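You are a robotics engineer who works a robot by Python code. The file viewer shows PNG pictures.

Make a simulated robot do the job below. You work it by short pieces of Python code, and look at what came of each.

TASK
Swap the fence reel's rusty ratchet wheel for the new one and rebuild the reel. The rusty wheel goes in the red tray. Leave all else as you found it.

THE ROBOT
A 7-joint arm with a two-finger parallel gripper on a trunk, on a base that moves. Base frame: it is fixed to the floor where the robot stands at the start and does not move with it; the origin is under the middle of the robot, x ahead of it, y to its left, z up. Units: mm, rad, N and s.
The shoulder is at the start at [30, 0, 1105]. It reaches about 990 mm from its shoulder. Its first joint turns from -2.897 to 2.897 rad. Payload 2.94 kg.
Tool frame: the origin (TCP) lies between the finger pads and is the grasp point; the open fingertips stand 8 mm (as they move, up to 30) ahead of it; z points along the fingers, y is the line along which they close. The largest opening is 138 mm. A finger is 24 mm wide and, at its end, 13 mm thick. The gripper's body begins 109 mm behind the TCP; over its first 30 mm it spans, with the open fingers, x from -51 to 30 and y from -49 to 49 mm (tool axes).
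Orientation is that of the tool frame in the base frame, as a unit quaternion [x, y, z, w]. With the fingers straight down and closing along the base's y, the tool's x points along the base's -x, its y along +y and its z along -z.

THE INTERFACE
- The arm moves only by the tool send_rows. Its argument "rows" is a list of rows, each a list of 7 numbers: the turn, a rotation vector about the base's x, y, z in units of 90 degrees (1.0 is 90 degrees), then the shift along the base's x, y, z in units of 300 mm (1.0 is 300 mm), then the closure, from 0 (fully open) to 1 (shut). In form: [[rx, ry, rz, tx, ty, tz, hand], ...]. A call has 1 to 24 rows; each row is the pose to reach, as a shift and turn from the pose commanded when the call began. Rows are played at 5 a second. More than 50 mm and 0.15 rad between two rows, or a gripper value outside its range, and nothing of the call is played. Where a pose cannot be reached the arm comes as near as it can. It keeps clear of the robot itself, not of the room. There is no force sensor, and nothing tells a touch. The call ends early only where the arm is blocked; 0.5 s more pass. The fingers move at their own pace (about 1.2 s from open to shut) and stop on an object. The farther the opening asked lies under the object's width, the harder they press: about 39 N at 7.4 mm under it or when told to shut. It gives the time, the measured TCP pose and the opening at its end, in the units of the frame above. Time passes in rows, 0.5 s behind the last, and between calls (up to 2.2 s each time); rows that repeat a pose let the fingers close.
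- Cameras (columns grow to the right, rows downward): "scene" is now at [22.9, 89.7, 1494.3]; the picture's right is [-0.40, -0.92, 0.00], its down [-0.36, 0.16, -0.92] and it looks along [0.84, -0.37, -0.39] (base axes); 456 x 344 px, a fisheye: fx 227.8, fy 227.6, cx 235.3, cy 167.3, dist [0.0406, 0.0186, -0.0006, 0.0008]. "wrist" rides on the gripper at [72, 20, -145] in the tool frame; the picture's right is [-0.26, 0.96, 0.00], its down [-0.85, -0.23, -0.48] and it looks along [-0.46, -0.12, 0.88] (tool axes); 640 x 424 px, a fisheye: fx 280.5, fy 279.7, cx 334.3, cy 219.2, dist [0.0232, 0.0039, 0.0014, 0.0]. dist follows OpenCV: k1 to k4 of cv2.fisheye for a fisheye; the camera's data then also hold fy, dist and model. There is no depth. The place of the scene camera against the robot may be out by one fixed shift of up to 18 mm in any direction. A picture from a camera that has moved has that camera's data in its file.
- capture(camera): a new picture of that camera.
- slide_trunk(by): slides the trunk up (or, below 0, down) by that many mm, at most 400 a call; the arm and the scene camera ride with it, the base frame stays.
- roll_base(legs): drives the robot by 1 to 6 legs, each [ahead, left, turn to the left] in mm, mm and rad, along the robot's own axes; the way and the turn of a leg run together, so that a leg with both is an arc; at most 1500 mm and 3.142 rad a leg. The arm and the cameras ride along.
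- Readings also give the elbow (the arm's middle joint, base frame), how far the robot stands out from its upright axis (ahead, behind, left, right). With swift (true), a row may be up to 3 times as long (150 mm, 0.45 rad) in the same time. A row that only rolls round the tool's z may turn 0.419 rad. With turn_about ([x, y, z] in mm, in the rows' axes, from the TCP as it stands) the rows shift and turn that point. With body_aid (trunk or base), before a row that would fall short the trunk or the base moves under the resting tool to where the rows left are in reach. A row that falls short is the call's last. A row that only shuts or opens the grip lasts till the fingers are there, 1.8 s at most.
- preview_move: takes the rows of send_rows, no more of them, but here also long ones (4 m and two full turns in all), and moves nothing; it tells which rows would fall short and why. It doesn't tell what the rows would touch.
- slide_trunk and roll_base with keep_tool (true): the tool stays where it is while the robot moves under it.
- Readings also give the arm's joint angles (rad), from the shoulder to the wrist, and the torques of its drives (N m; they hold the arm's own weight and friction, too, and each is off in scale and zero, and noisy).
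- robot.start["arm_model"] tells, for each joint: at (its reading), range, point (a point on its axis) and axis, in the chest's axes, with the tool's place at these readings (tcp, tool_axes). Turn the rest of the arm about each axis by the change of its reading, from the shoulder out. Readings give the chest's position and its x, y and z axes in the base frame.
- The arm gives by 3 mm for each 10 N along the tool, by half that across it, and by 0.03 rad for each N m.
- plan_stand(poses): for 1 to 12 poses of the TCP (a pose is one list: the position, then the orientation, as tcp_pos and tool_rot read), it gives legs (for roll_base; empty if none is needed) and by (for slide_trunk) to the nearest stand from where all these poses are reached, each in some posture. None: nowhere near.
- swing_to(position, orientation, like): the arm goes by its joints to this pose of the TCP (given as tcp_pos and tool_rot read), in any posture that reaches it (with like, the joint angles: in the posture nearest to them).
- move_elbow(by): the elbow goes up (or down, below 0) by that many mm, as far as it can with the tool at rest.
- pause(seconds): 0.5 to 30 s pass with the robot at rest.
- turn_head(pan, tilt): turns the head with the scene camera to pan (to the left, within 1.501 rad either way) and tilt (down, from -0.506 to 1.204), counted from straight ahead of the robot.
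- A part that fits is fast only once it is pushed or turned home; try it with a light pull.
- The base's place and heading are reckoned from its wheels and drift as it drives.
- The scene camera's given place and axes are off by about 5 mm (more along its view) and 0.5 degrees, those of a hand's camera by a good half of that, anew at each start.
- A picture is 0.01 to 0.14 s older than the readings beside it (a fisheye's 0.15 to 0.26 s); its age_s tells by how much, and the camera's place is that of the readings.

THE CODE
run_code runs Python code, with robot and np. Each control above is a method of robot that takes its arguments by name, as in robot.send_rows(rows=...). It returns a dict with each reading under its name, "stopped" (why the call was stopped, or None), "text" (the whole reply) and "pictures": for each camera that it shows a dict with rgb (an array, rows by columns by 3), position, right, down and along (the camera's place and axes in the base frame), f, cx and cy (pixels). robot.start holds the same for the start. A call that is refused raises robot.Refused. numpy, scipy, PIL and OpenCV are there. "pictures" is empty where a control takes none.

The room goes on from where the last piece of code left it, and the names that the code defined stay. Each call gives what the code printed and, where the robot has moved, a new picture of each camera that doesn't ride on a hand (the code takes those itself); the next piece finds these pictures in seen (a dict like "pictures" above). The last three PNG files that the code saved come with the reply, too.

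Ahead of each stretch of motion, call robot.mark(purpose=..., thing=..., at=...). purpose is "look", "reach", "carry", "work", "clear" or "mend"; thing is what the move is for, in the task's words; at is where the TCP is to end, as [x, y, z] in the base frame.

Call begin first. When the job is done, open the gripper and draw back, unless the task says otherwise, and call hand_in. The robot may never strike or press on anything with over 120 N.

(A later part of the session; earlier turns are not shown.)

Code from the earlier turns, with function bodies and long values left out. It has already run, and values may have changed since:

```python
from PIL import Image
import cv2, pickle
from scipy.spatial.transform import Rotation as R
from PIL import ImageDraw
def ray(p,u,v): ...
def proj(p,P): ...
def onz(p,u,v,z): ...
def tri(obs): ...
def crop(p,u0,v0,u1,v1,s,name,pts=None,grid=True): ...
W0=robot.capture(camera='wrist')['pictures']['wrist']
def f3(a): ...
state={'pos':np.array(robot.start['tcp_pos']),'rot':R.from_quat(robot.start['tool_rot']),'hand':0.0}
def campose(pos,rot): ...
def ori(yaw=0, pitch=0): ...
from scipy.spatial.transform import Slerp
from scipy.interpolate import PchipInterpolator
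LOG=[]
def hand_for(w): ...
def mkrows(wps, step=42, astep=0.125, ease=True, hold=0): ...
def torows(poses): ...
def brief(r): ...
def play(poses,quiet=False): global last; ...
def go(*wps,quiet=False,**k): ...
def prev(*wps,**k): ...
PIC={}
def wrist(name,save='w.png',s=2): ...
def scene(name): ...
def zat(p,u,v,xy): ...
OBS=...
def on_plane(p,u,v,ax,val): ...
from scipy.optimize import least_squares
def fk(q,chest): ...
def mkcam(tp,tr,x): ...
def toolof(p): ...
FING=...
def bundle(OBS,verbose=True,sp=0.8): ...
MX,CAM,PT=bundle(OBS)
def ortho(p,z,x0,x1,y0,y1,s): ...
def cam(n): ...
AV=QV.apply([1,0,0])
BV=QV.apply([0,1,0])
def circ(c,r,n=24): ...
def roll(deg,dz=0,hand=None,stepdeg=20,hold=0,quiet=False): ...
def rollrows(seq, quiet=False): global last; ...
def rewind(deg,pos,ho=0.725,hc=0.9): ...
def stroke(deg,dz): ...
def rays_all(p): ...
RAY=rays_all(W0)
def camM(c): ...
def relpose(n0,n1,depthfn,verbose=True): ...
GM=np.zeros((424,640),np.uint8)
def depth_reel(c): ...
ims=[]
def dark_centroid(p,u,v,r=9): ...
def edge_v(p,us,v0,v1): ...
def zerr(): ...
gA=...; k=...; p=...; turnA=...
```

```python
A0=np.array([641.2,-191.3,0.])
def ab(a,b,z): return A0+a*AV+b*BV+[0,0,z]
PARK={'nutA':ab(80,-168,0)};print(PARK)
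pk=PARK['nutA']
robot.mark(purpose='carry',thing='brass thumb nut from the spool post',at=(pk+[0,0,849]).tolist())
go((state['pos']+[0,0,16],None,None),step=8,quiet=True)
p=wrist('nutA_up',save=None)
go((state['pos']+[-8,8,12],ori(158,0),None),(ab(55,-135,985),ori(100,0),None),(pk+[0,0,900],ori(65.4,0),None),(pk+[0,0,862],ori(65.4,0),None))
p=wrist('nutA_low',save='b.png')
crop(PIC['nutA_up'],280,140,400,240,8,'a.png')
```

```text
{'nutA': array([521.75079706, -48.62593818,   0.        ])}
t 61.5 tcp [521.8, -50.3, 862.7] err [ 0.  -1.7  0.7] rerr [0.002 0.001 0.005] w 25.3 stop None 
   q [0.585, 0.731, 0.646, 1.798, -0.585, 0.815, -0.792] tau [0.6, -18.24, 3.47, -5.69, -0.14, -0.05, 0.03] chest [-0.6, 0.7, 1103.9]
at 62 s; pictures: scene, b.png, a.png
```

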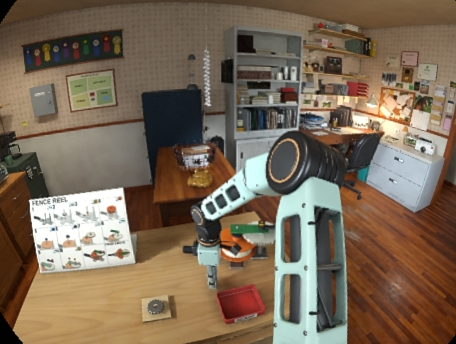

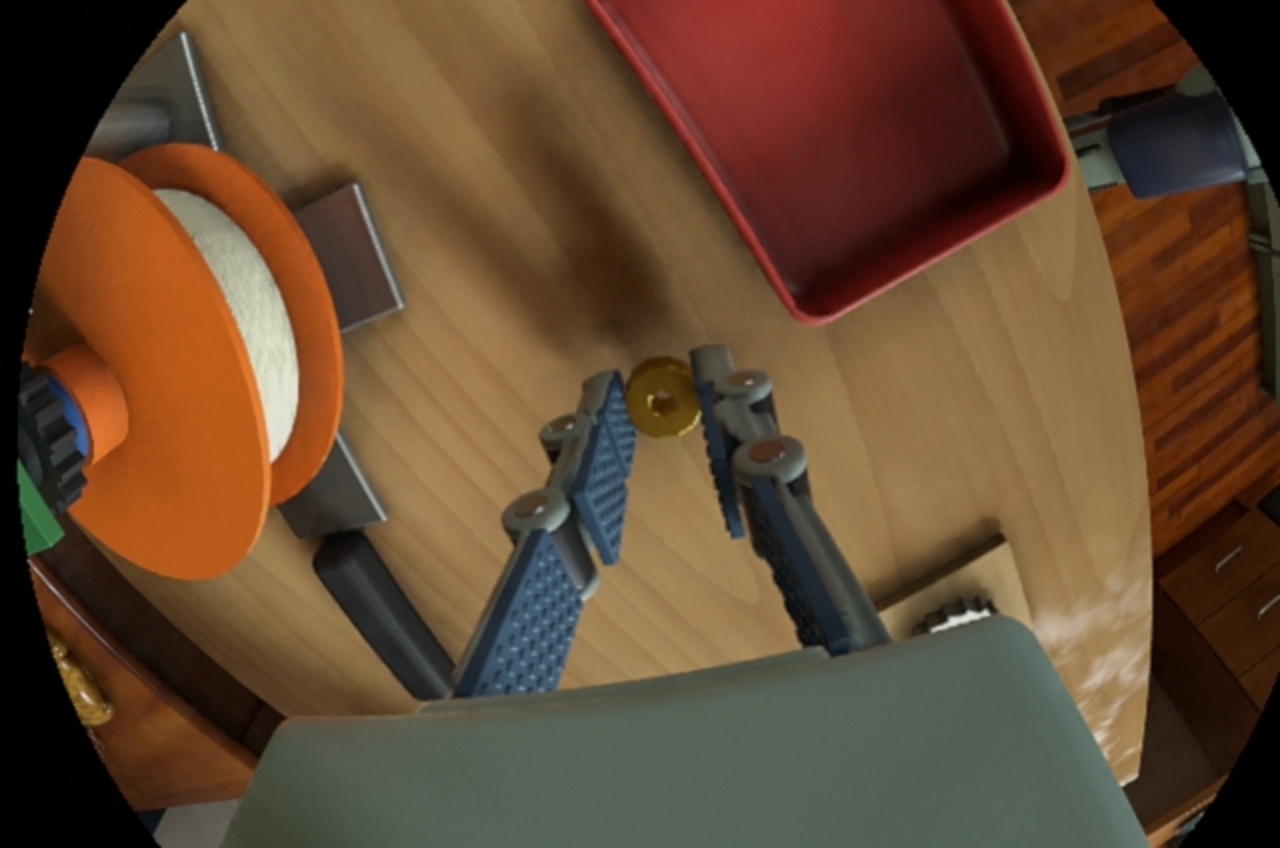

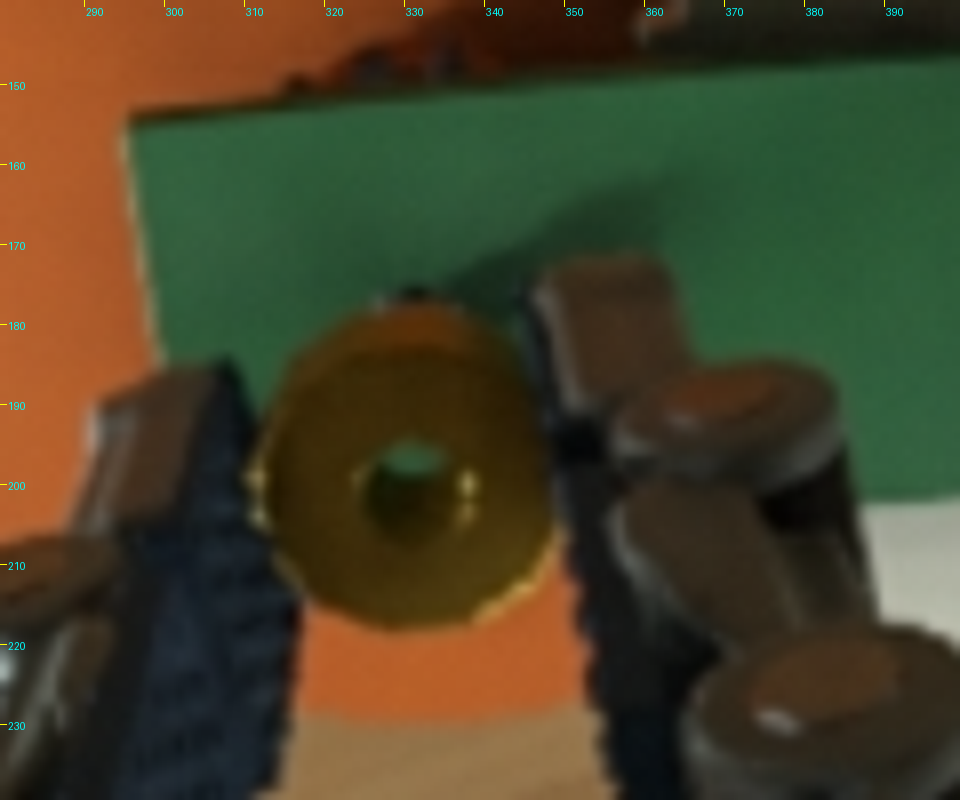

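```python
go((pk+[0,0,848.5],None,None),step=6)
print(zerr())
p=wrist('nutA_down',save=None);crop(p,270,140,400,240,8,'a.png')
crop(PIC['nutA_low'],0,10,220,300,4,'b.png')
```

```text
t 62.5 tcp [520.6, -49.2, 852.9] err [-1.2 -0.6  4.4] rerr [ 0.001  0.003 -0.004] w 25.3 stop None 
   q [0.572, 0.752, 0.628, 1.796, -0.595, 0.798, -0.778] tau [0.13, -12.77, 1.37, -4.93, -0.47, -0.8, -0.03] chest [-1.1, 0.4, 1104.9]
3.660269074161988
at 63 s; pictures: scene, a.png, b.png
```

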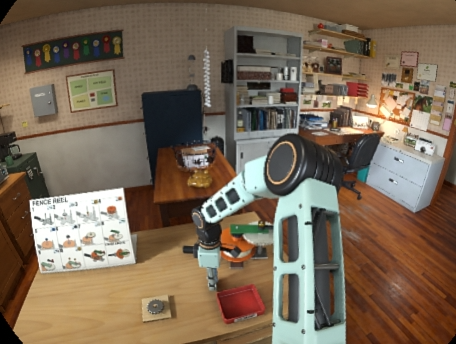

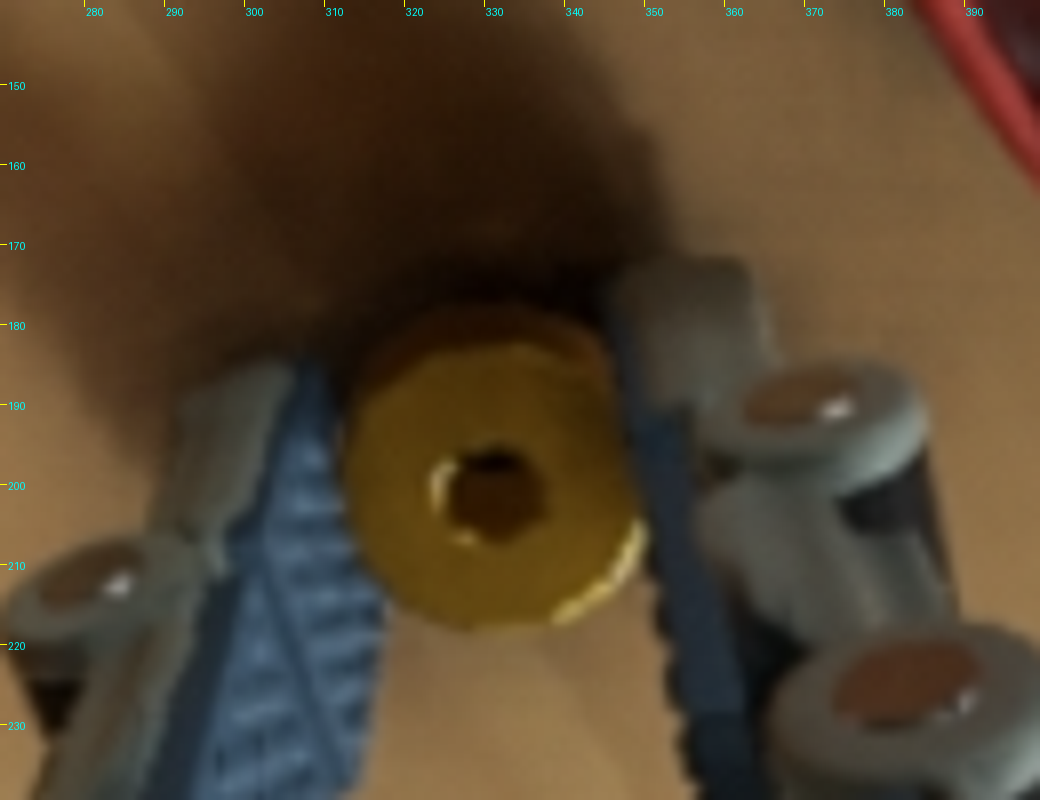

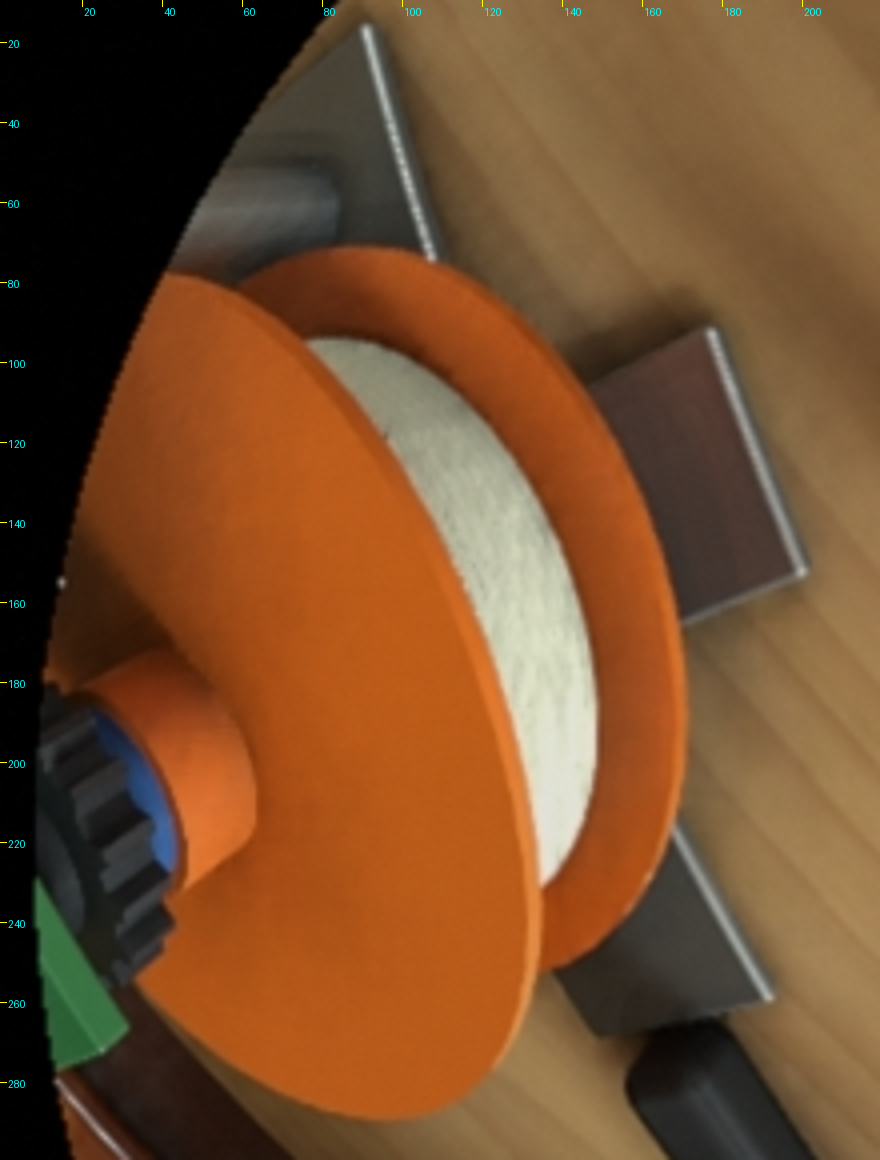

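```python
ZT=820.
PUT={'nutA':dict(pos=pk+[0,0,852.2],yaw=65.4,pic='nutA_down')}
robot.mark(purpose='clear',thing='brass thumb nut from the spool post',at=(pk+[0,0,880]).tolist())
play([(pk+[0,0,851.5],state['rot'],0.9),(pk+[0,0,851.5],state['rot'],0.72)],quiet=True)
B0=np.array([603.5,-273.0,0.])
robot.mark(purpose='reach',thing='brass thumb nut on the crank',at=(B0+[0,0,995.5]).tolist())
go((pk+[0,0,885],ori(62,0),None),(ab(55,-160,985),ori(0,0),None),(ab(-20,-90,1040),ori(-85,0),None),(B0+[0,0,1035],ori(-155,0),None),(B0+[0,0,1015],ori(-164.6,0),None),astep=0.14)
p=wrist('pB',save='b.png');crop(p,270,130,400,260,8,'a.png',proj(cam('pB'),circ(B0+[0,0,976.2],13.3)))
```

```text
t 70.9 tcp [604.4, -274.1, 1013.0] err [ 0.9 -1.1 -2. ] rerr [ 0.004  0.001 -0.006] w 37.8 stop None 
   q [0.384, 0.829, -0.134, 0.949, 0.105, 1.372, 2.382] tau [-0.1, -23.22, -1.49, -8.73, -0.06, -0.02, 0.01] chest [0.2, 0.5, 1104.7]
at 71 s; pictures: scene, b.png, a.png
```

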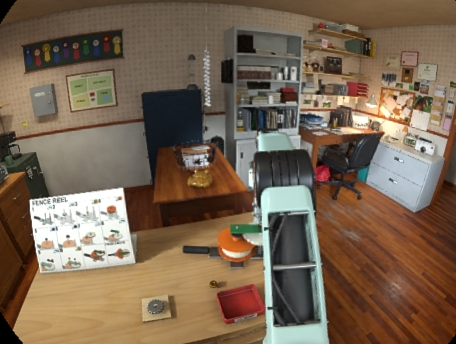

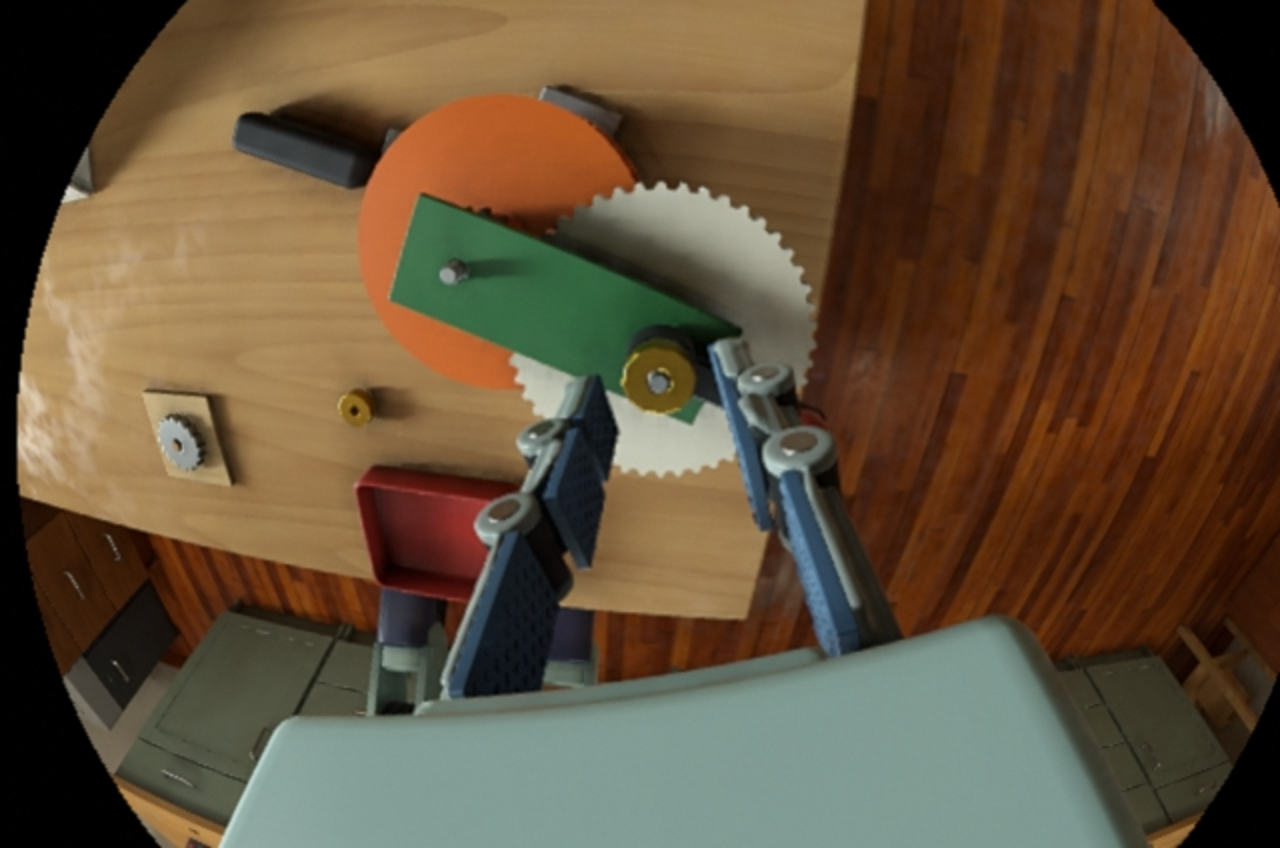

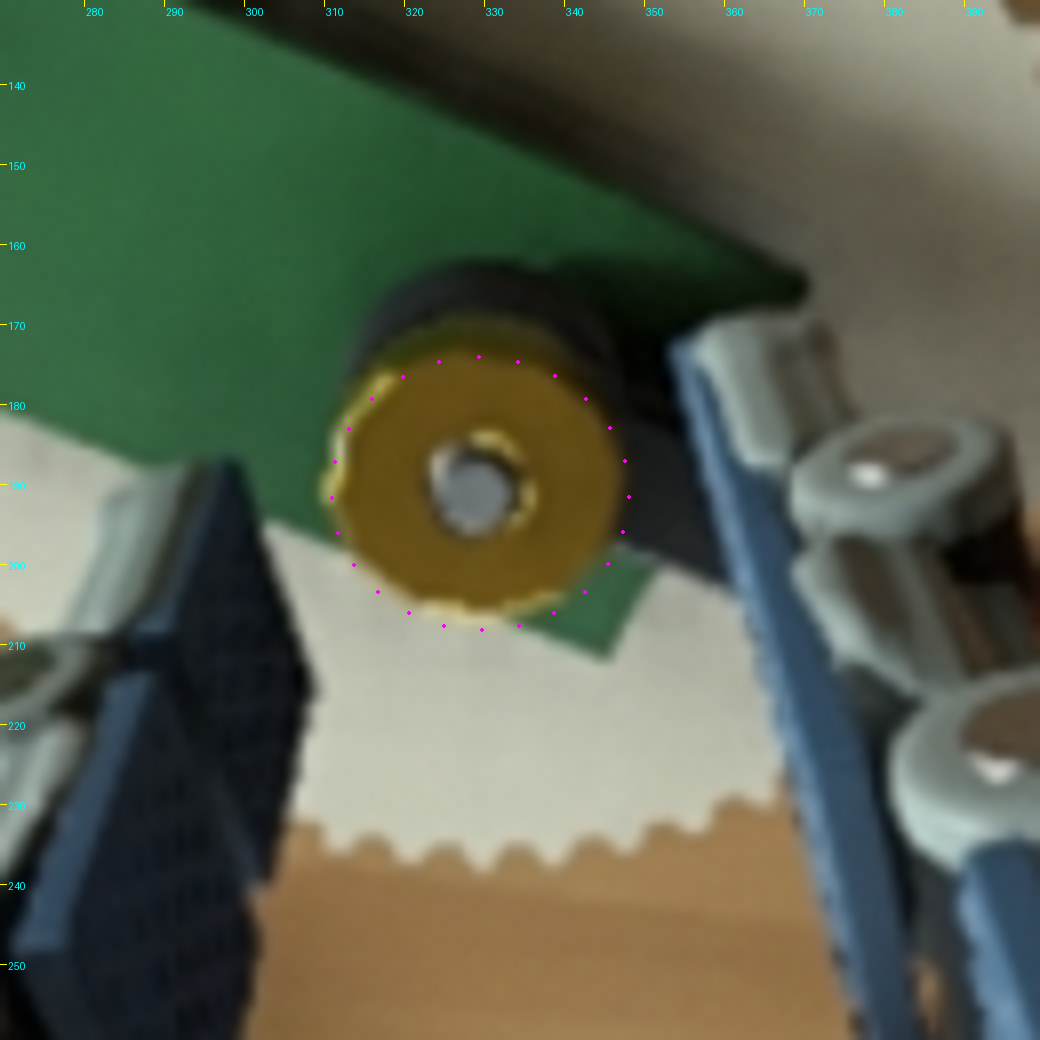

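```python
OBS['capB']+=[('gA8',278.0,66.3),('pB',328.8,190.0)]
OBS['capA']+=[('gA',327.4,201.7)]
OBS['br3']+=[('gA8',308.5,18.7),('pB',345.8,212.3)]
OBS['br4']=[('gA8',238.7,46.7),('pB',370.7,165.5),('r2',381.7,258.5)]
OBS['br1']+=[('gA',284.7,169.5),('pB',194.3,149.5)]
OBS['br2']+=[('gA',351.7,151),('gA9',290,163),('pB',210,97.3)]
OBS['pl1']+=[('nutA_low',191.5,258.7)];OBS['pl2']+=[('nutA_low',148.5,268.7)]
OBS['foot1']+=[('nutA_low',200,152.3)];OBS['foot2']+=[('nutA_low',177,91.5)]
OBS['tNR']+=[('pB',372.5,309),('gA7',125,241.5),('gA9',512,274.5)];OBS['tFR']+=[('gA7',471.7,286.5),('gA8',113.3,171)]
MX,CAM,PT=bundle(OBS);TC=mkcam(np.zeros(3),R.identity(),MX)
```

```text
cost 139.77946327577988 mount [ 2.3274e+00  2.9358e+00 -3.2274e+00 -2.0000e-03 -1.2000e-03  4.9000e-03] finger [11.63  7.97 29.98]
W0 [ 0.355 -0.376  0.769 -0.001 -0.     0.002]
gA [ 0.022 -0.387  0.079 -0.    -0.    -0.   ]
gA7 [-1.685e+00  4.570e-01 -3.600e-01  1.000e-03 -2.000e-03 -9.000e-03]
gA8 [-1.232e+00  9.600e-02 -4.790e-01 -1.000e-03  1.000e-03 -5.000e-03]
gA9 [ 1.151 -0.46  -1.377  0.002  0.    -0.007]
nutA_low [ 3.790e-01  7.010e-01  1.155e+00 -1.000e-03 -1.000e-03  2.000e-03]
pB [ 8.160e-01 -5.100e-02  2.001e+00 -1.000e-03 -1.000e-03  1.000e-02]
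r1 [ 0.892  0.646 -1.352 -0.002 -0.002  0.003]
r2 [-0.698 -0.626 -0.436  0.002  0.002  0.005]
capA [ 642.5 -191.4  963.5]
capB [ 604.9 -272.7  976.7]
br1 [ 631.7 -158.9  949.2]
br2 [ 674.3 -178.2  949.5]
br3 [ 573.3 -287.   949.4]
knob [ 578.1 -331.3  981.3]
pl1 [660.8 -80.4 825.5]
pl2 [ 713.3 -104.2  826. ]
tFR [ 870.5 -378.5  837.4]
tNR [ 312.2 -349.4  818.4]
peg [491.8 156.6 840.9]
blk1 [443.9 116.7 826. ]
blk2 [451.4 204.6 827.1]
blk3 [539.9 197.2 826.9]
foot1 [ 576.7 -135.1  823. ]
foot2 [ 556.7 -180.1  821.6]
br4 [ 616.4 -304.8  951.4]
[-0.1  0.2 -0.3 -0.1 -0.8  0.1  0.2  0.   0.6 -0.2  0.6  0.4 -0.1  0.2]
at 71 s; pictures: none, as the robot has not moved
```

```python
for k,o in OBS.items(): print(k,[(n,(proj(CAM[n],PT[k])-[u,v]).round(1).tolist()) for n,u,v in o])
for n in ['r1','r2','gA7','gA8']: print(n,onz(mkcam(*toolof(PIC[n]),MX),*[o[1:] for o in OBS['tFR'] if o[0]==n][0],820).round(1))
ims=[]
for n,u,v in OBS['tFR']:
    u0=int(u)-25;v0=int(v)-25;crop(PIC[n],u0,v0,u0+50,v0+50,7,'a.png',[[u,v]]);ims.append(np.array(Image.open('a.png')))
Image.fromarray(np.hstack(ims)).save('a.png')
```

```text
capA [('r1', [0.2, -0.1]), ('r2', [-0.1, -0.0]), ('gA', [0.1, 0.2])]
capB [('r1', [0.2, -0.4]), ('r2', [-0.5, 0.2]), ('gA8', [-0.3, 0.2]), ('pB', [0.2, 0.3])]
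br1 [('r1', [0.2, -0.2]), ('r2', [0.4, 0.1]), ('gA', [0.1, -0.2]), ('pB', [-0.1, 0.6])]
br2 [('r1', [-0.3, -0.4]), ('r2', [-0.2, 0.6]), ('gA', [-0.1, 0.1]), ('gA9', [0.5, -1.0]), ('pB', [-1.4, -0.1])]
br3 [('r1', [0.1, 0.1]), ('r2', [-0.2, 0.5]), ('gA8', [0.4, 0.4]), ('pB', [0.7, -0.3])]
knob [('r1', [0.2, -0.1]), ('r2', [-0.1, 0.2])]
pl1 [('r1', [-0.4, -0.1]), ('r2', [0.5, 0.1]), ('nutA_low', [0.1, 0.3])]
pl2 [('r1', [-0.4, 0.3]), ('r2', [0.5, 0.1]), ('nutA_low', [0.5, 0.4])]
tFR [('r1', [0.7, 1.4]), ('r2', [-1.1, -2.8]), ('gA7', [-0.8, 1.1]), ('gA8', [-0.6, -1.0])]
tNR [('r1', [0.4, 0.2]), ('W0', [-0.7, 0.6]), ('pB', [2.3, -0.0]), ('gA7', [-0.3, -1.6]), ('gA9', [-1.6, 1.1])]
peg [('W0', [-0.0, -0.0]), ('r2', [-0.0, -0.0])]
blk1 [('W0', [0.2, -0.0]), ('r2', [0.2, 0.1])]
blk2 [('W0', [0.1, 0.0]), ('r2', [0.1, 0.0])]
blk3 [('W0', [-0.2, -0.0]), ('r2', [-0.1, -0.1])]
foot1 [('r1', [-0.3, -0.3]), ('W0', [-0.3, -0.0]), ('nutA_low', [-0.2, 0.2])]
foot2 [('r1', [0.3, -0.3]), ('W0', [0.8, -0.3]), ('nutA_low', [-0.3, -0.4])]
br4 [('gA8', [0.3, -0.3]), ('pB', [-0.5, -0.5]), ('r2', [0.5, 0.6])]
r1 [ 882.2 -399.6  820. ]
r2 [ 880.  -398.5  820. ]
gA7 [ 888.2 -390.3  820. ]
gA8 [ 890.5 -383.4  820. ]
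at 71 s; pictures: a.png
```

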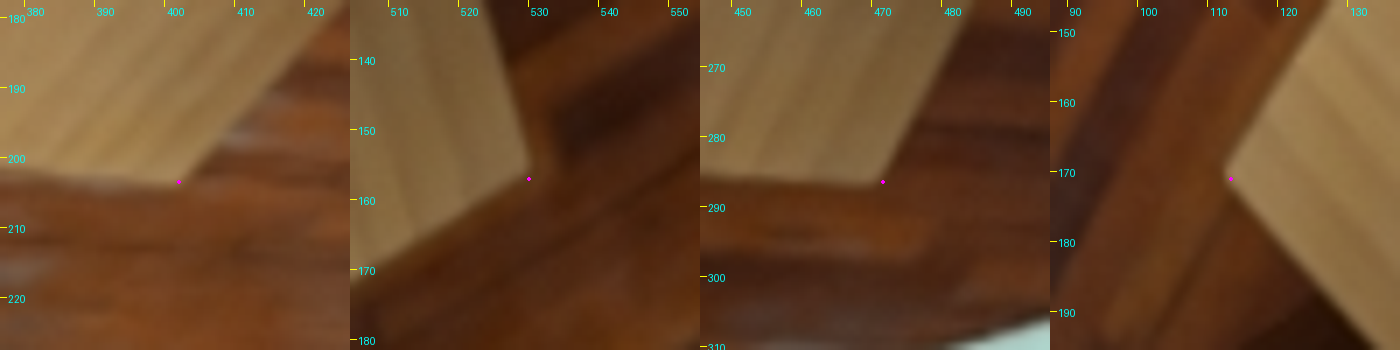

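```python
p=wrist('pB2',save=None);print(p['position'],p['age_s'],PIC['pB']['position'],PIC['pB']['age_s'])
relpose('pB','pB2',depth_reel)
crop(p,180,80,400,240,6,'a.png')
crop(p,350,285,400,325,8,'b.png')
```

```text
[ 679.7 -274.8 1157.4] 0.171 [ 679.7 -274.8 1157.4] 0.171
pB pB2 n 123 dTCP [ 0.7  -0.1   1.82] drot [-0.0002 -0.0019  0.0096] med 0.07
at 71 s; pictures: a.png, b.png
```

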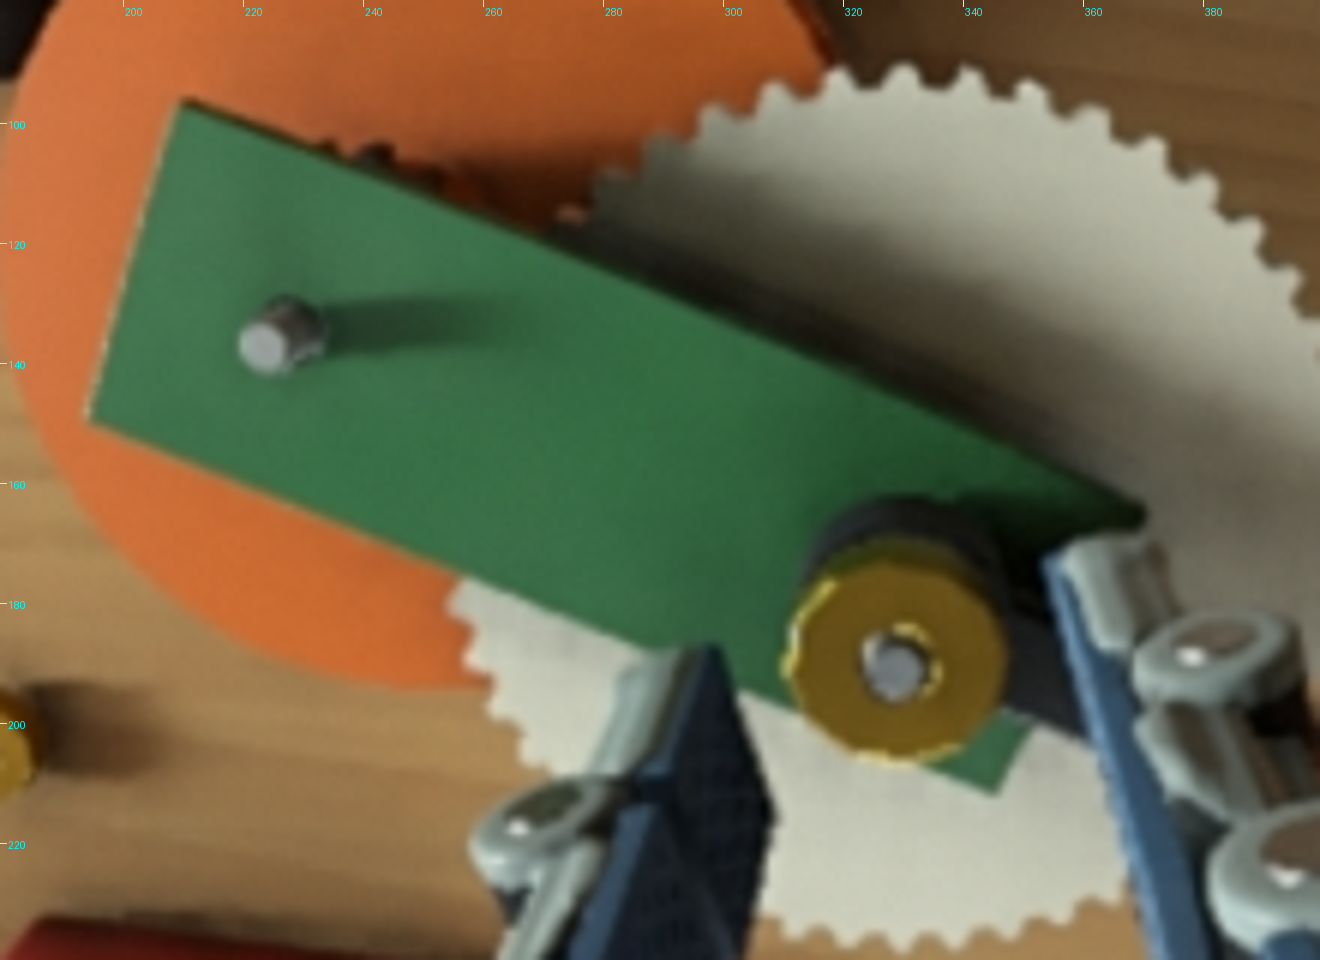

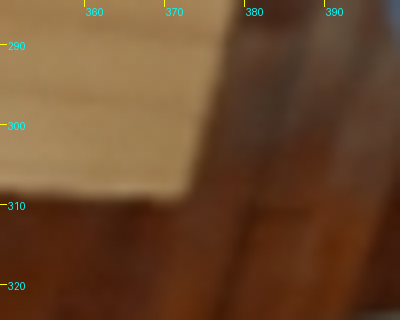

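```python
def raw(n):
    c=mkcam(*toolof(PIC[n]),MX);c['rgb']=PIC[n]['rgb'];return c
names=['r2','gA2','gA6','gA7','gA8','gA9','uA2','pB']
ims=[]
for n in names:
    im=Image.fromarray(ortho(raw(n),820,280,920,-440,240,0.55));d=ImageDraw.Draw(im)
    for P in [(881,-399),(311,-348),(444,117),(451.5,205),(540,197)]:
        X=(240-P[1])*.55;Y=(920-P[0])*.55;d.ellipse([X-1.5,Y-1.5,X+1.5,Y+1.5],fill='cyan')
    d.text((3,3),n,fill='white');ims.append(np.array(im))
Image.fromarray(np.vstack([np.hstack(ims[:4]),np.hstack(ims[4:])])).save('a.png')
for n in names:
    p=PIC[n];print(n,(toolof(p)[1]*p['rot'].inv()).as_rotvec().round(4),p['age_s'])
```

```text
r2 [ 0.0018 -0.0019  0.0014] 0.185
gA2 [ 0.0008 -0.0016 -0.0013] 0.18
gA6 [-0.0007 -0.0013  0.0001] 0.169
gA7 [ 0.001  -0.0006 -0.0021] 0.161
gA8 [ 0.0008  0.0018 -0.0036] 0.187
gA9 [-0.0001 -0.0016  0.0013] 0.177
uA2 [0.0011 0.0007 0.0006] 0.157
pB [0.0002 0.0011 0.0006] 0.171
at 71 s; pictures: a.png
```

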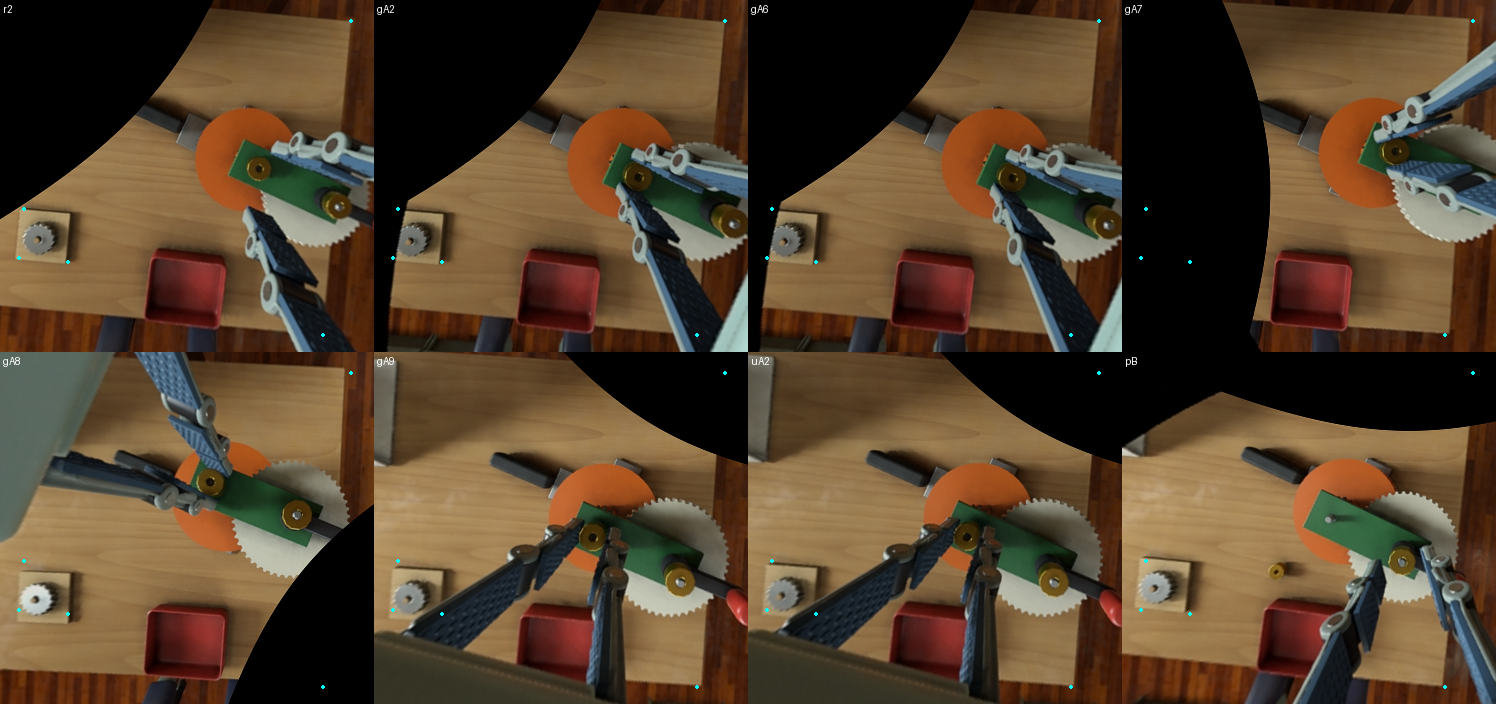

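```python
for k in ['capB','br3','br4','br2','br1','tNR']:
    z={'capB':976.5,'tNR':820}.get(k,949.4)
    print(k,[(n,onz(raw(n),u,v,z)[:2].round(1).tolist()) for n,u,v in OBS[k]])
print(onz(raw('gA9'),466.5,195.5,976.5),onz(raw('gA9'),483.5,146.5,949.4))
```

```text
capB [('r1', [603.5, -277.1]), ('r2', [605.5, -272.7]), ('gA8', [606.5, -273.0]), ('pB', [605.0, -272.5])]
br3 [('r1', [571.5, -289.1]), ('r2', [573.9, -286.2]), ('gA8', [575.0, -287.9]), ('pB', [573.0, -285.9])]
br4 [('gA8', [619.0, -305.7]), ('pB', [614.8, -305.2]), ('r2', [615.9, -305.1])]
br2 [('r1', [674.3, -180.9]), ('r2', [675.7, -177.8]), ('gA', [674.4, -177.8]), ('gA9', [672.5, -176.5]), ('pB', [674.3, -180.9])]
br1 [('r1', [630.7, -160.8]), ('r2', [632.6, -158.1]), ('gA', [631.7, -158.5]), ('pB', [633.0, -160.3])]
tNR [('r1', [309.4, -348.4]), ('W0', [310.2, -346.3]), ('pB', [314.1, -341.5]), ('gA7', [315.1, -355.7]), ('gA9', [312.9, -355.1])]
[ 603.60642293 -272.50417656  976.5       ] [ 616.93615747 -305.45134833  949.4       ]
at 71 s; pictures: none, as the robot has not moved
```

```python
SIG={'W0':(0.8,0.002,0.002),'r1':(2,0.005,0.008),'r2':(1.5,0.004,0.008),'gA':(0.8,0.002,0.002),'gA7':(1.5,0.003,0.05),'gA8':(2,0.004,0.05),'gA9':(2,0.004,0.05),'pB':(1.2,0.003,0.01),'nutA_low':(1.5,0.003,0.004)}
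ZPRI={'tFR':(820,0.7),'tNR':(820,0.7)}
def bundle(OBS,verbose=True):
    names=sorted({n for o in OBS.values() for n,_,_ in o});keys=list(OBS)
    X0=np.array([tri([(raw(n),u,v) for n,u,v in OBS[k]])[0] for k in keys])
    sg=np.array([[s[0]]*3+[s[1]]*2+[s[2]] for s in [SIG.get(n,(0.8,0.002,0.003)) for n in names]])
    TO={n:toolof(PIC[n]) for n in names}
    def unpack(z): return z[:6],z[6:9],z[9:9+6*len(names)].reshape(-1,6),z[9+6*len(names):].reshape(-1,3)
    def cams(z):
        x,f,d,X=unpack(z)
        return {n:mkcam(TO[n][0]+d[i,:3],R.from_rotvec(d[i,3:])*TO[n][1],x) for i,n in enumerate(names)}
    def res(z):
        x,f,d,X=unpack(z);C=cams(z);o=[x[:3]/2.5,x[3:]/0.005,(d/sg).ravel(),[(f[0]-11.5)/1,(f[1]-8)/0.7,(f[2]-29)/1.5]]
        for j,k in enumerate(keys):
            if k in ZPRI: o.append([(X[j][2]-ZPRI[k][0])/ZPRI[k][1]])
            for n,u,v in OBS[k]: o.append((proj(C[n],X[j])-[u,v])/0.5)
        T=mkcam(np.zeros(3),R.identity(),x)
        for w,sy,sx,u,v in FING: o.append((proj(T,[sx*f[0],sy*w/2,f[1] if w>100 else f[2]])-[u,v])/0.6)
        return np.concatenate(o)
    z0=np.r_[np.zeros(6),11.5,8,28,np.zeros(6*len(names)),X0.ravel()]
    s=least_squares(res,z0,x_scale='jac');x,f,d,X=unpack(s.x)
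    if verbose:
        np.set_printoptions(suppress=True);print('cost',s.cost,'mount',x.round(4),'finger',f.round(2))
        for i,n in enumerate(names):print(n,d[i].round(3))
        for j,k in enumerate(keys):print(k,X[j].round(1))
    return x,cams(s.x),dict(zip(keys,X))
MX,CAM,PT=bundle(OBS);TC=mkcam(np.zeros(3),R.identity(),MX)
```

```text
cost 21.607281440511514 mount [ 2.0014  2.5795 -3.1857 -0.0009  0.0002  0.0026] finger [11.61  7.88 29.55]
W0 [ 0.33   0.279 -0.205 -0.    -0.     0.   ]
gA [-0.28   0.032  0.181  0.    -0.    -0.   ]
gA7 [-0.393 -0.491 -0.908  0.     0.    -0.033]
gA8 [ 1.543 -1.875 -1.367 -0.     0.001 -0.052]
gA9 [ 1.034 -1.002 -0.939  0.    -0.001 -0.032]
nutA_low [-0.883  0.884  0.975 -0.     0.     0.002]
pB [ 0.574 -0.222  2.229  0.     0.002  0.009]
r1 [ 0.65   1.145 -2.403 -0.001 -0.    -0.003]
r2 [-1.609 -0.167 -0.094  0.001 -0.001  0.002]
capA [ 641.7 -191.5  962.3]
capB [ 604.1 -272.8  976. ]
br1 [ 630.9 -158.6  948.5]
br2 [ 673.7 -178.3  948.1]
br3 [ 572.  -286.4  948.4]
knob [ 576.7 -331.8  980.2]
pl1 [660.2 -80.  824.5]
pl2 [ 712.7 -103.7  825. ]
tFR [ 880.1 -396.6  820.1]
tNR [ 311.1 -345.8  819.8]
peg [491.5 157.5 839.8]
blk1 [443.6 117.6 825. ]
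blk2 [451.2 205.7 825.9]
blk3 [539.7 198.3 825.7]
foot1 [ 575.7 -134.5  822.6]
foot2 [ 555.7 -179.4  821.6]
br4 [ 614.7 -305.7  949.2]
at 71 s; pictures: none, as the robot has not moved
```

```python
V=np.array([onz(CAM['gA8'],u,v,975.5) for u,v in [(281.5,42),(293.5,47),(303,57),(303,69.5),(296.5,82.5),(285.5,89.3),(273,90.5),(262,85.5),(254.5,76),(253.3,63.5),(258.5,52),(268.5,43.8)]])
c=V.mean(0);an=np.arctan2(V[:,1]-c[1],V[:,0]-c[0]);va=np.degrees(np.angle(np.exp(12j*an).sum())/12);print(c,va,np.linalg.norm(V-c,axis=1).mean())
# flats' normals at va+15+30k ; tool y at yaw+90
yB=min([va+15-90+30*k for k in range(-6,2)],key=lambda y:abs(y+174));print(yB)
def mkrows(wps,step=42,astep=0.125,ease=0.75,hold=0):
    P=[state['pos']];Q=[state['rot']];H=[state['hand']]
    for w in wps:
        P.append(np.array(w[0],float) if w[0] is not None else P[-1]);Q.append(w[1] if len(w)>1 and w[1] is not None else Q[-1]);H.append(w[2] if len(w)>2 and w[2] is not None else H[-1])
    d=[max(np.linalg.norm(P[i+1]-P[i])/step,(Q[i+1]*Q[i].inv()).magnitude()/astep,1e-3) for i in range(len(P)-1)]
    t=np.r_[0,np.cumsum(d)];fp=PchipInterpolator(t,np.array(P));fq=Slerp(t,R.concatenate(Q))
    n=max(1,int(np.ceil(t[-1])))
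    while True:
        if ease and n>2:
            w=np.ones(n);w[0]=0.5;w[-1]=0.3
            if n>4: w[-2]=0.65
            s=np.cumsum(w)/w.sum()
        else: s=np.arange(1,n+1)/n
        tt=np.clip(s*t[-1],0,t[-1]);pp=fp(tt);qq=fq(tt);hh=np.interp(tt,t,H)
        dp=np.linalg.norm(np.diff(np.vstack([P[0],pp]),axis=0),axis=1).max()
        qa=R.concatenate([Q[0],qq]);dq=(qa[1:]*qa[:-1].inv()).magnitude().max()
        if dp<=min(49,step*1.3) and dq<=0.147: break
        n+=1
    poses=[(pp[i],qq[i],float(hh[i])) for i in range(n)]
    return poses+[poses[-1]]*hold
gB=np.array([603.8,-272.6,996.0])
robot.mark(purpose='reach',thing='brass thumb nut on the crank',at=gB.tolist())
ps=mkrows([(gB,ori(yB,0),0.72)],step=10,hold=1);play(ps+[(gB,ori(yB,0),0.9)])
p=wrist('gB',save=None);crop(p,280,140,400,240,6,'a.png')
robot.mark(purpose='work',thing='brass thumb nut on the crank',at=(gB+[0,0,1.5]).tolist())
stroke(330,1.5);turnB=330;print(zerr())
p=wrist('uB1',save='b.png')
```

```text
[ 604.3245159 -273.1008574  975.5      ] 5.303427185538538 13.77107532717897
-159.69657281446146
t 72.4 tcp [603.6, -272.5, 995.8] err [-0.2  0.1 -0.2] rerr [ 0.004  0.003 -0.003] w 26.7 stop None 
   q [0.387, 0.836, -0.12, 0.99, 0.093, 1.325, 2.3] tau [0.83, -23.08, -1.67, -9.11, -0.21, -0.32, -0.02] chest [0.1, 0.7, 1104.7]
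t 76.3 tcp [605.1, -272.9, 996.2] err [ 1.3 -0.3 -1.3] rerr [-0.002  0.     0.003] w 26.7 stop None 
   q [0.897, 1.065, 1.122, 0.997, -0.911, 1.517, -3.012] tau [0.21, -22.03, 5.37, -5.67, -0.04, 0.14, -0.03] chest [-0.2, -0.0, 1105.1]
-1.3929358852437872
at 76 s; pictures: scene, a.png, b.png
```

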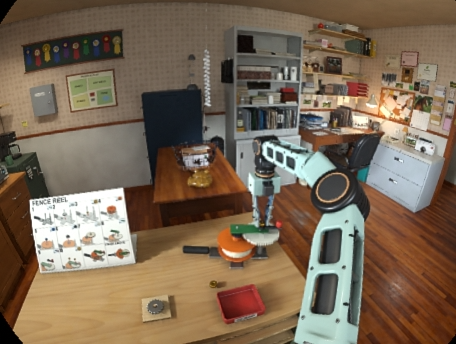

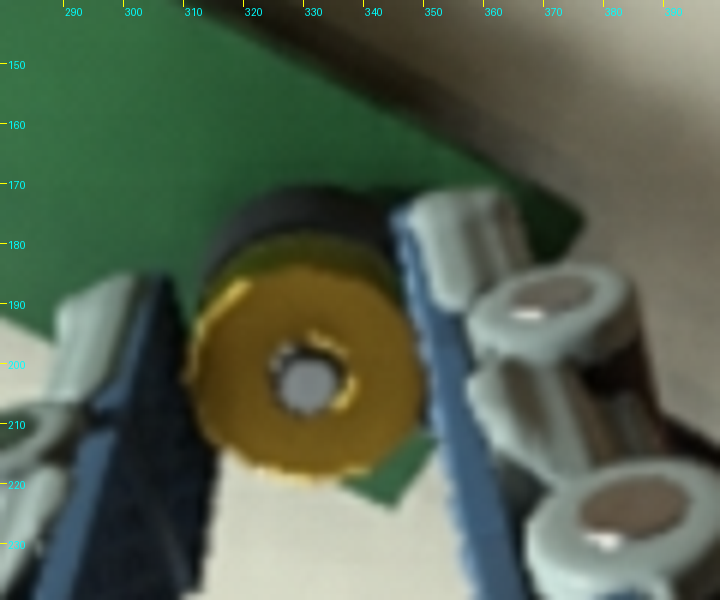

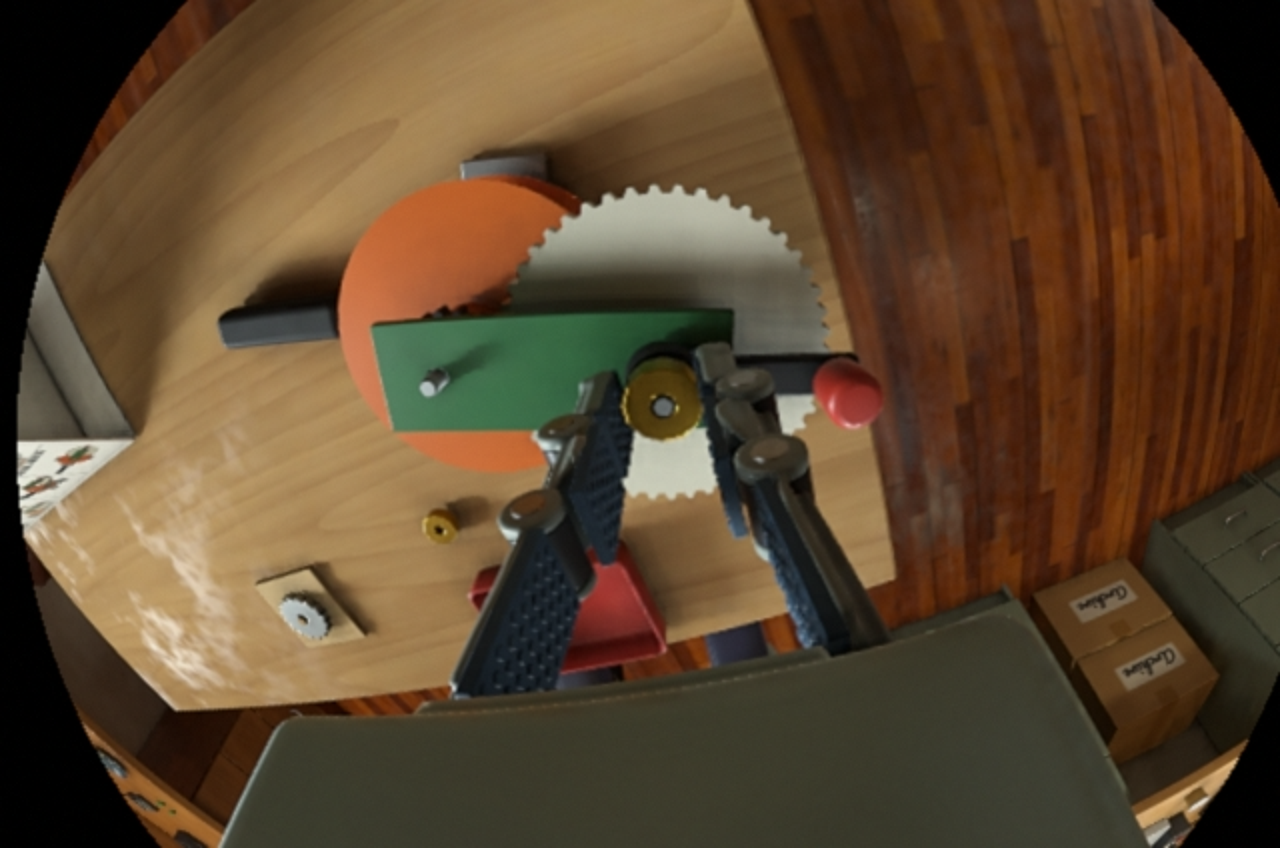

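```python
print(proj(TC,[[0,0,20],[0,0,18],[-1,0,20]]).round(1), on_plane(TC,330.7,202,2,20))
for n in ['gB','uB1']:
    c=raw(n);print(n,onz(c,330.7,202.2,976+(1.3 if n=='uB1' else 0)).round(1))
print(onz(raw('uB1'),214,193,961).round(1),onz(CAM['pB'],223.2,137.5,961).round(1))
gB=np.array([603.7,-272.8,996.0])
for it in range(2):
    gB=gB+[0,0,1.3]
    robot.mark(purpose='work',thing='brass thumb nut on the crank',at=(gB+[0,0,1.5]).tolist())
    rewind(-360 if it==0 else -330,gB)
    p=wrist('rB%d'%(it+2),save=None)
    stroke(330,1.6);turnB+=330;print('==',turnB,zerr())
    p=wrist('uB%d'%(it+2),save=None)
ims=[]
for n in ['rB2','uB2','rB3','uB3']:
    crop(PIC[n],295,165,365,235,5,'a.png');ims.append(np.array(Image.open('a.png')))
Image.fromarray(np.hstack(ims)).save('a.png')
```

```text
[[330.6 200.3]
 [330.6 201.5]
 [331.  201.6]] [-1.2 -0.3 20. ]
gB [ 602.3 -272.6  976. ]
uB1 [ 604.3 -272.6  977.3]
[ 642.2 -193.4  961. ] [ 642.2 -192.   961. ]
t 81.3 tcp [604.7, -273.7, 996.6] err [ 1.  -0.9 -0.7] rerr [0.    0.002 0.003] w 26.7 stop None 
   q [0.463, 0.833, 0.038, 0.986, -0.03, 1.325, 2.88] tau [1.49, -23.25, -1.33, -8.93, -0.58, -0.17, -0.02] chest [-0.4, -0.2, 1105.0]
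t 84.7 tcp [604.0, -274.5, 998.4] err [ 0.3 -1.7 -0.5] rerr [-0.003 -0.003 -0.001] w 26.7 stop None 
   q [0.876, 1.03, 1.044, 0.993, -0.841, 1.491, -2.512] tau [0.73, -22.38, 4.91, -5.38, -0.07, 0.02, 0.03] chest [-0.4, -0.3, 1105.1]
== 660 -0.4141435306139556
t 89.5 tcp [603.8, -273.1, 996.8] err [ 0.1 -0.3 -1.8] rerr [ 0.002 -0.    -0.003] w 26.2 stop None 
   q [0.459, 0.829, 0.03, 0.99, -0.021, 1.325, 2.88] tau [1.38, -23.29, -1.34, -8.98, -0.56, -0.17, -0.03] chest [-0.4, -0.2, 1104.8]
t 93.0 tcp [603.4, -273.9, 998.6] err [-0.3 -1.1 -1.6] rerr [-0.007 -0.002 -0.003] w 25.7 stop None 
   q [0.876, 1.028, 1.042, 0.995, -0.84, 1.489, -2.508] tau [0.94, -21.98, 4.38, -6.24, -0.32, 0.34, 0.03] chest [0.0, -0.0, 1104.6]
== 990 -1.7516137252242743
at 93 s; pictures: scene, a.png
```

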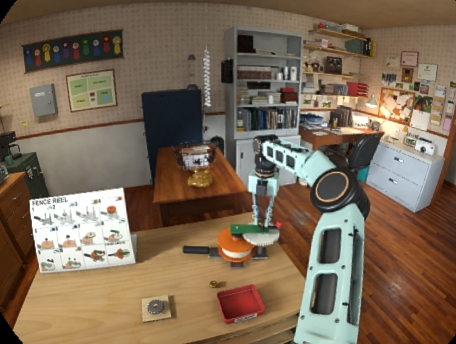

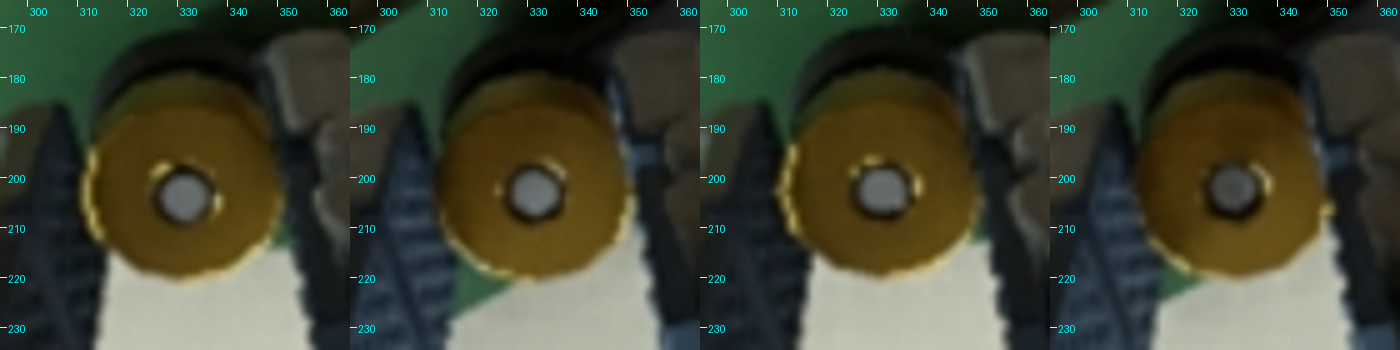

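```python
gB[0]-=0.6
for it in range(3):
    gB=gB+[0,0,1.3]
    robot.mark(purpose='work',thing='brass thumb nut on the crank',at=(gB+[0,0,3.6]).tolist())
    rewind(-330,gB)
    stroke(330,3.6);turnB+=330;print('==',turnB,zerr())
    p=wrist('uB%d'%(it+4),save=None)
    if zerr()>-1.5: break
ims=[]
for n in ['uB%d'%i for i in range(3,it+5)]:
    crop(PIC[n],290,155,370,235,5,'a.png');ims.append(np.array(Image.open('a.png')))
Image.fromarray(np.hstack(ims)).save('a.png')
```

```text
t 97.8 tcp [603.2, -272.7, 998.5] err [ 0.1  0.1 -1.4] rerr [ 0.004  0.002 -0.001] w 26.6 stop None 
   q [0.468, 0.827, 0.044, 0.991, -0.031, 1.325, 2.883] tau [1.78, -23.04, -1.32, -9.07, -0.62, -0.21, -0.04] chest [0.0, 0.1, 1104.9]
t 101.3 tcp [604.1, -273.3, 1000.8] err [ 1.  -0.5 -2.7] rerr [-0.002  0.001  0.001] w 25.4 stop None 
   q [0.883, 1.031, 1.061, 0.997, -0.852, 1.497, -2.508] tau [2.48, -25.6, 5.54, -6.98, -0.58, 0.47, -0.06] chest [-0.7, -0.8, 1105.4]
== 1320 -2.4638143408845963
t 106.2 tcp [603.7, -273.1, 1000.5] err [ 0.6 -0.3 -0.7] rerr [ 0.002  0.002 -0.003] w 27.0 stop None 
   q [0.464, 0.826, 0.037, 0.988, -0.026, 1.328, 2.882] tau [1.71, -22.89, -1.29, -9.26, -0.6, -0.15, -0.03] chest [0.3, 0.4, 1104.3]
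t 109.8 tcp [603.1, -273.5, 1005.2] err [ 0.  -0.7  0.4] rerr [-0.001  0.003 -0.003] w 27.0 stop None 
   q [0.88, 1.028, 1.058, 0.986, -0.846, 1.506, -2.508] tau [0.07, -22.66, 4.98, -6.04, -0.07, -0.02, -0.04] chest [0.1, -0.4, 1105.2]
== 1650 0.13733764285325378
at 110 s; pictures: scene, a.png
```

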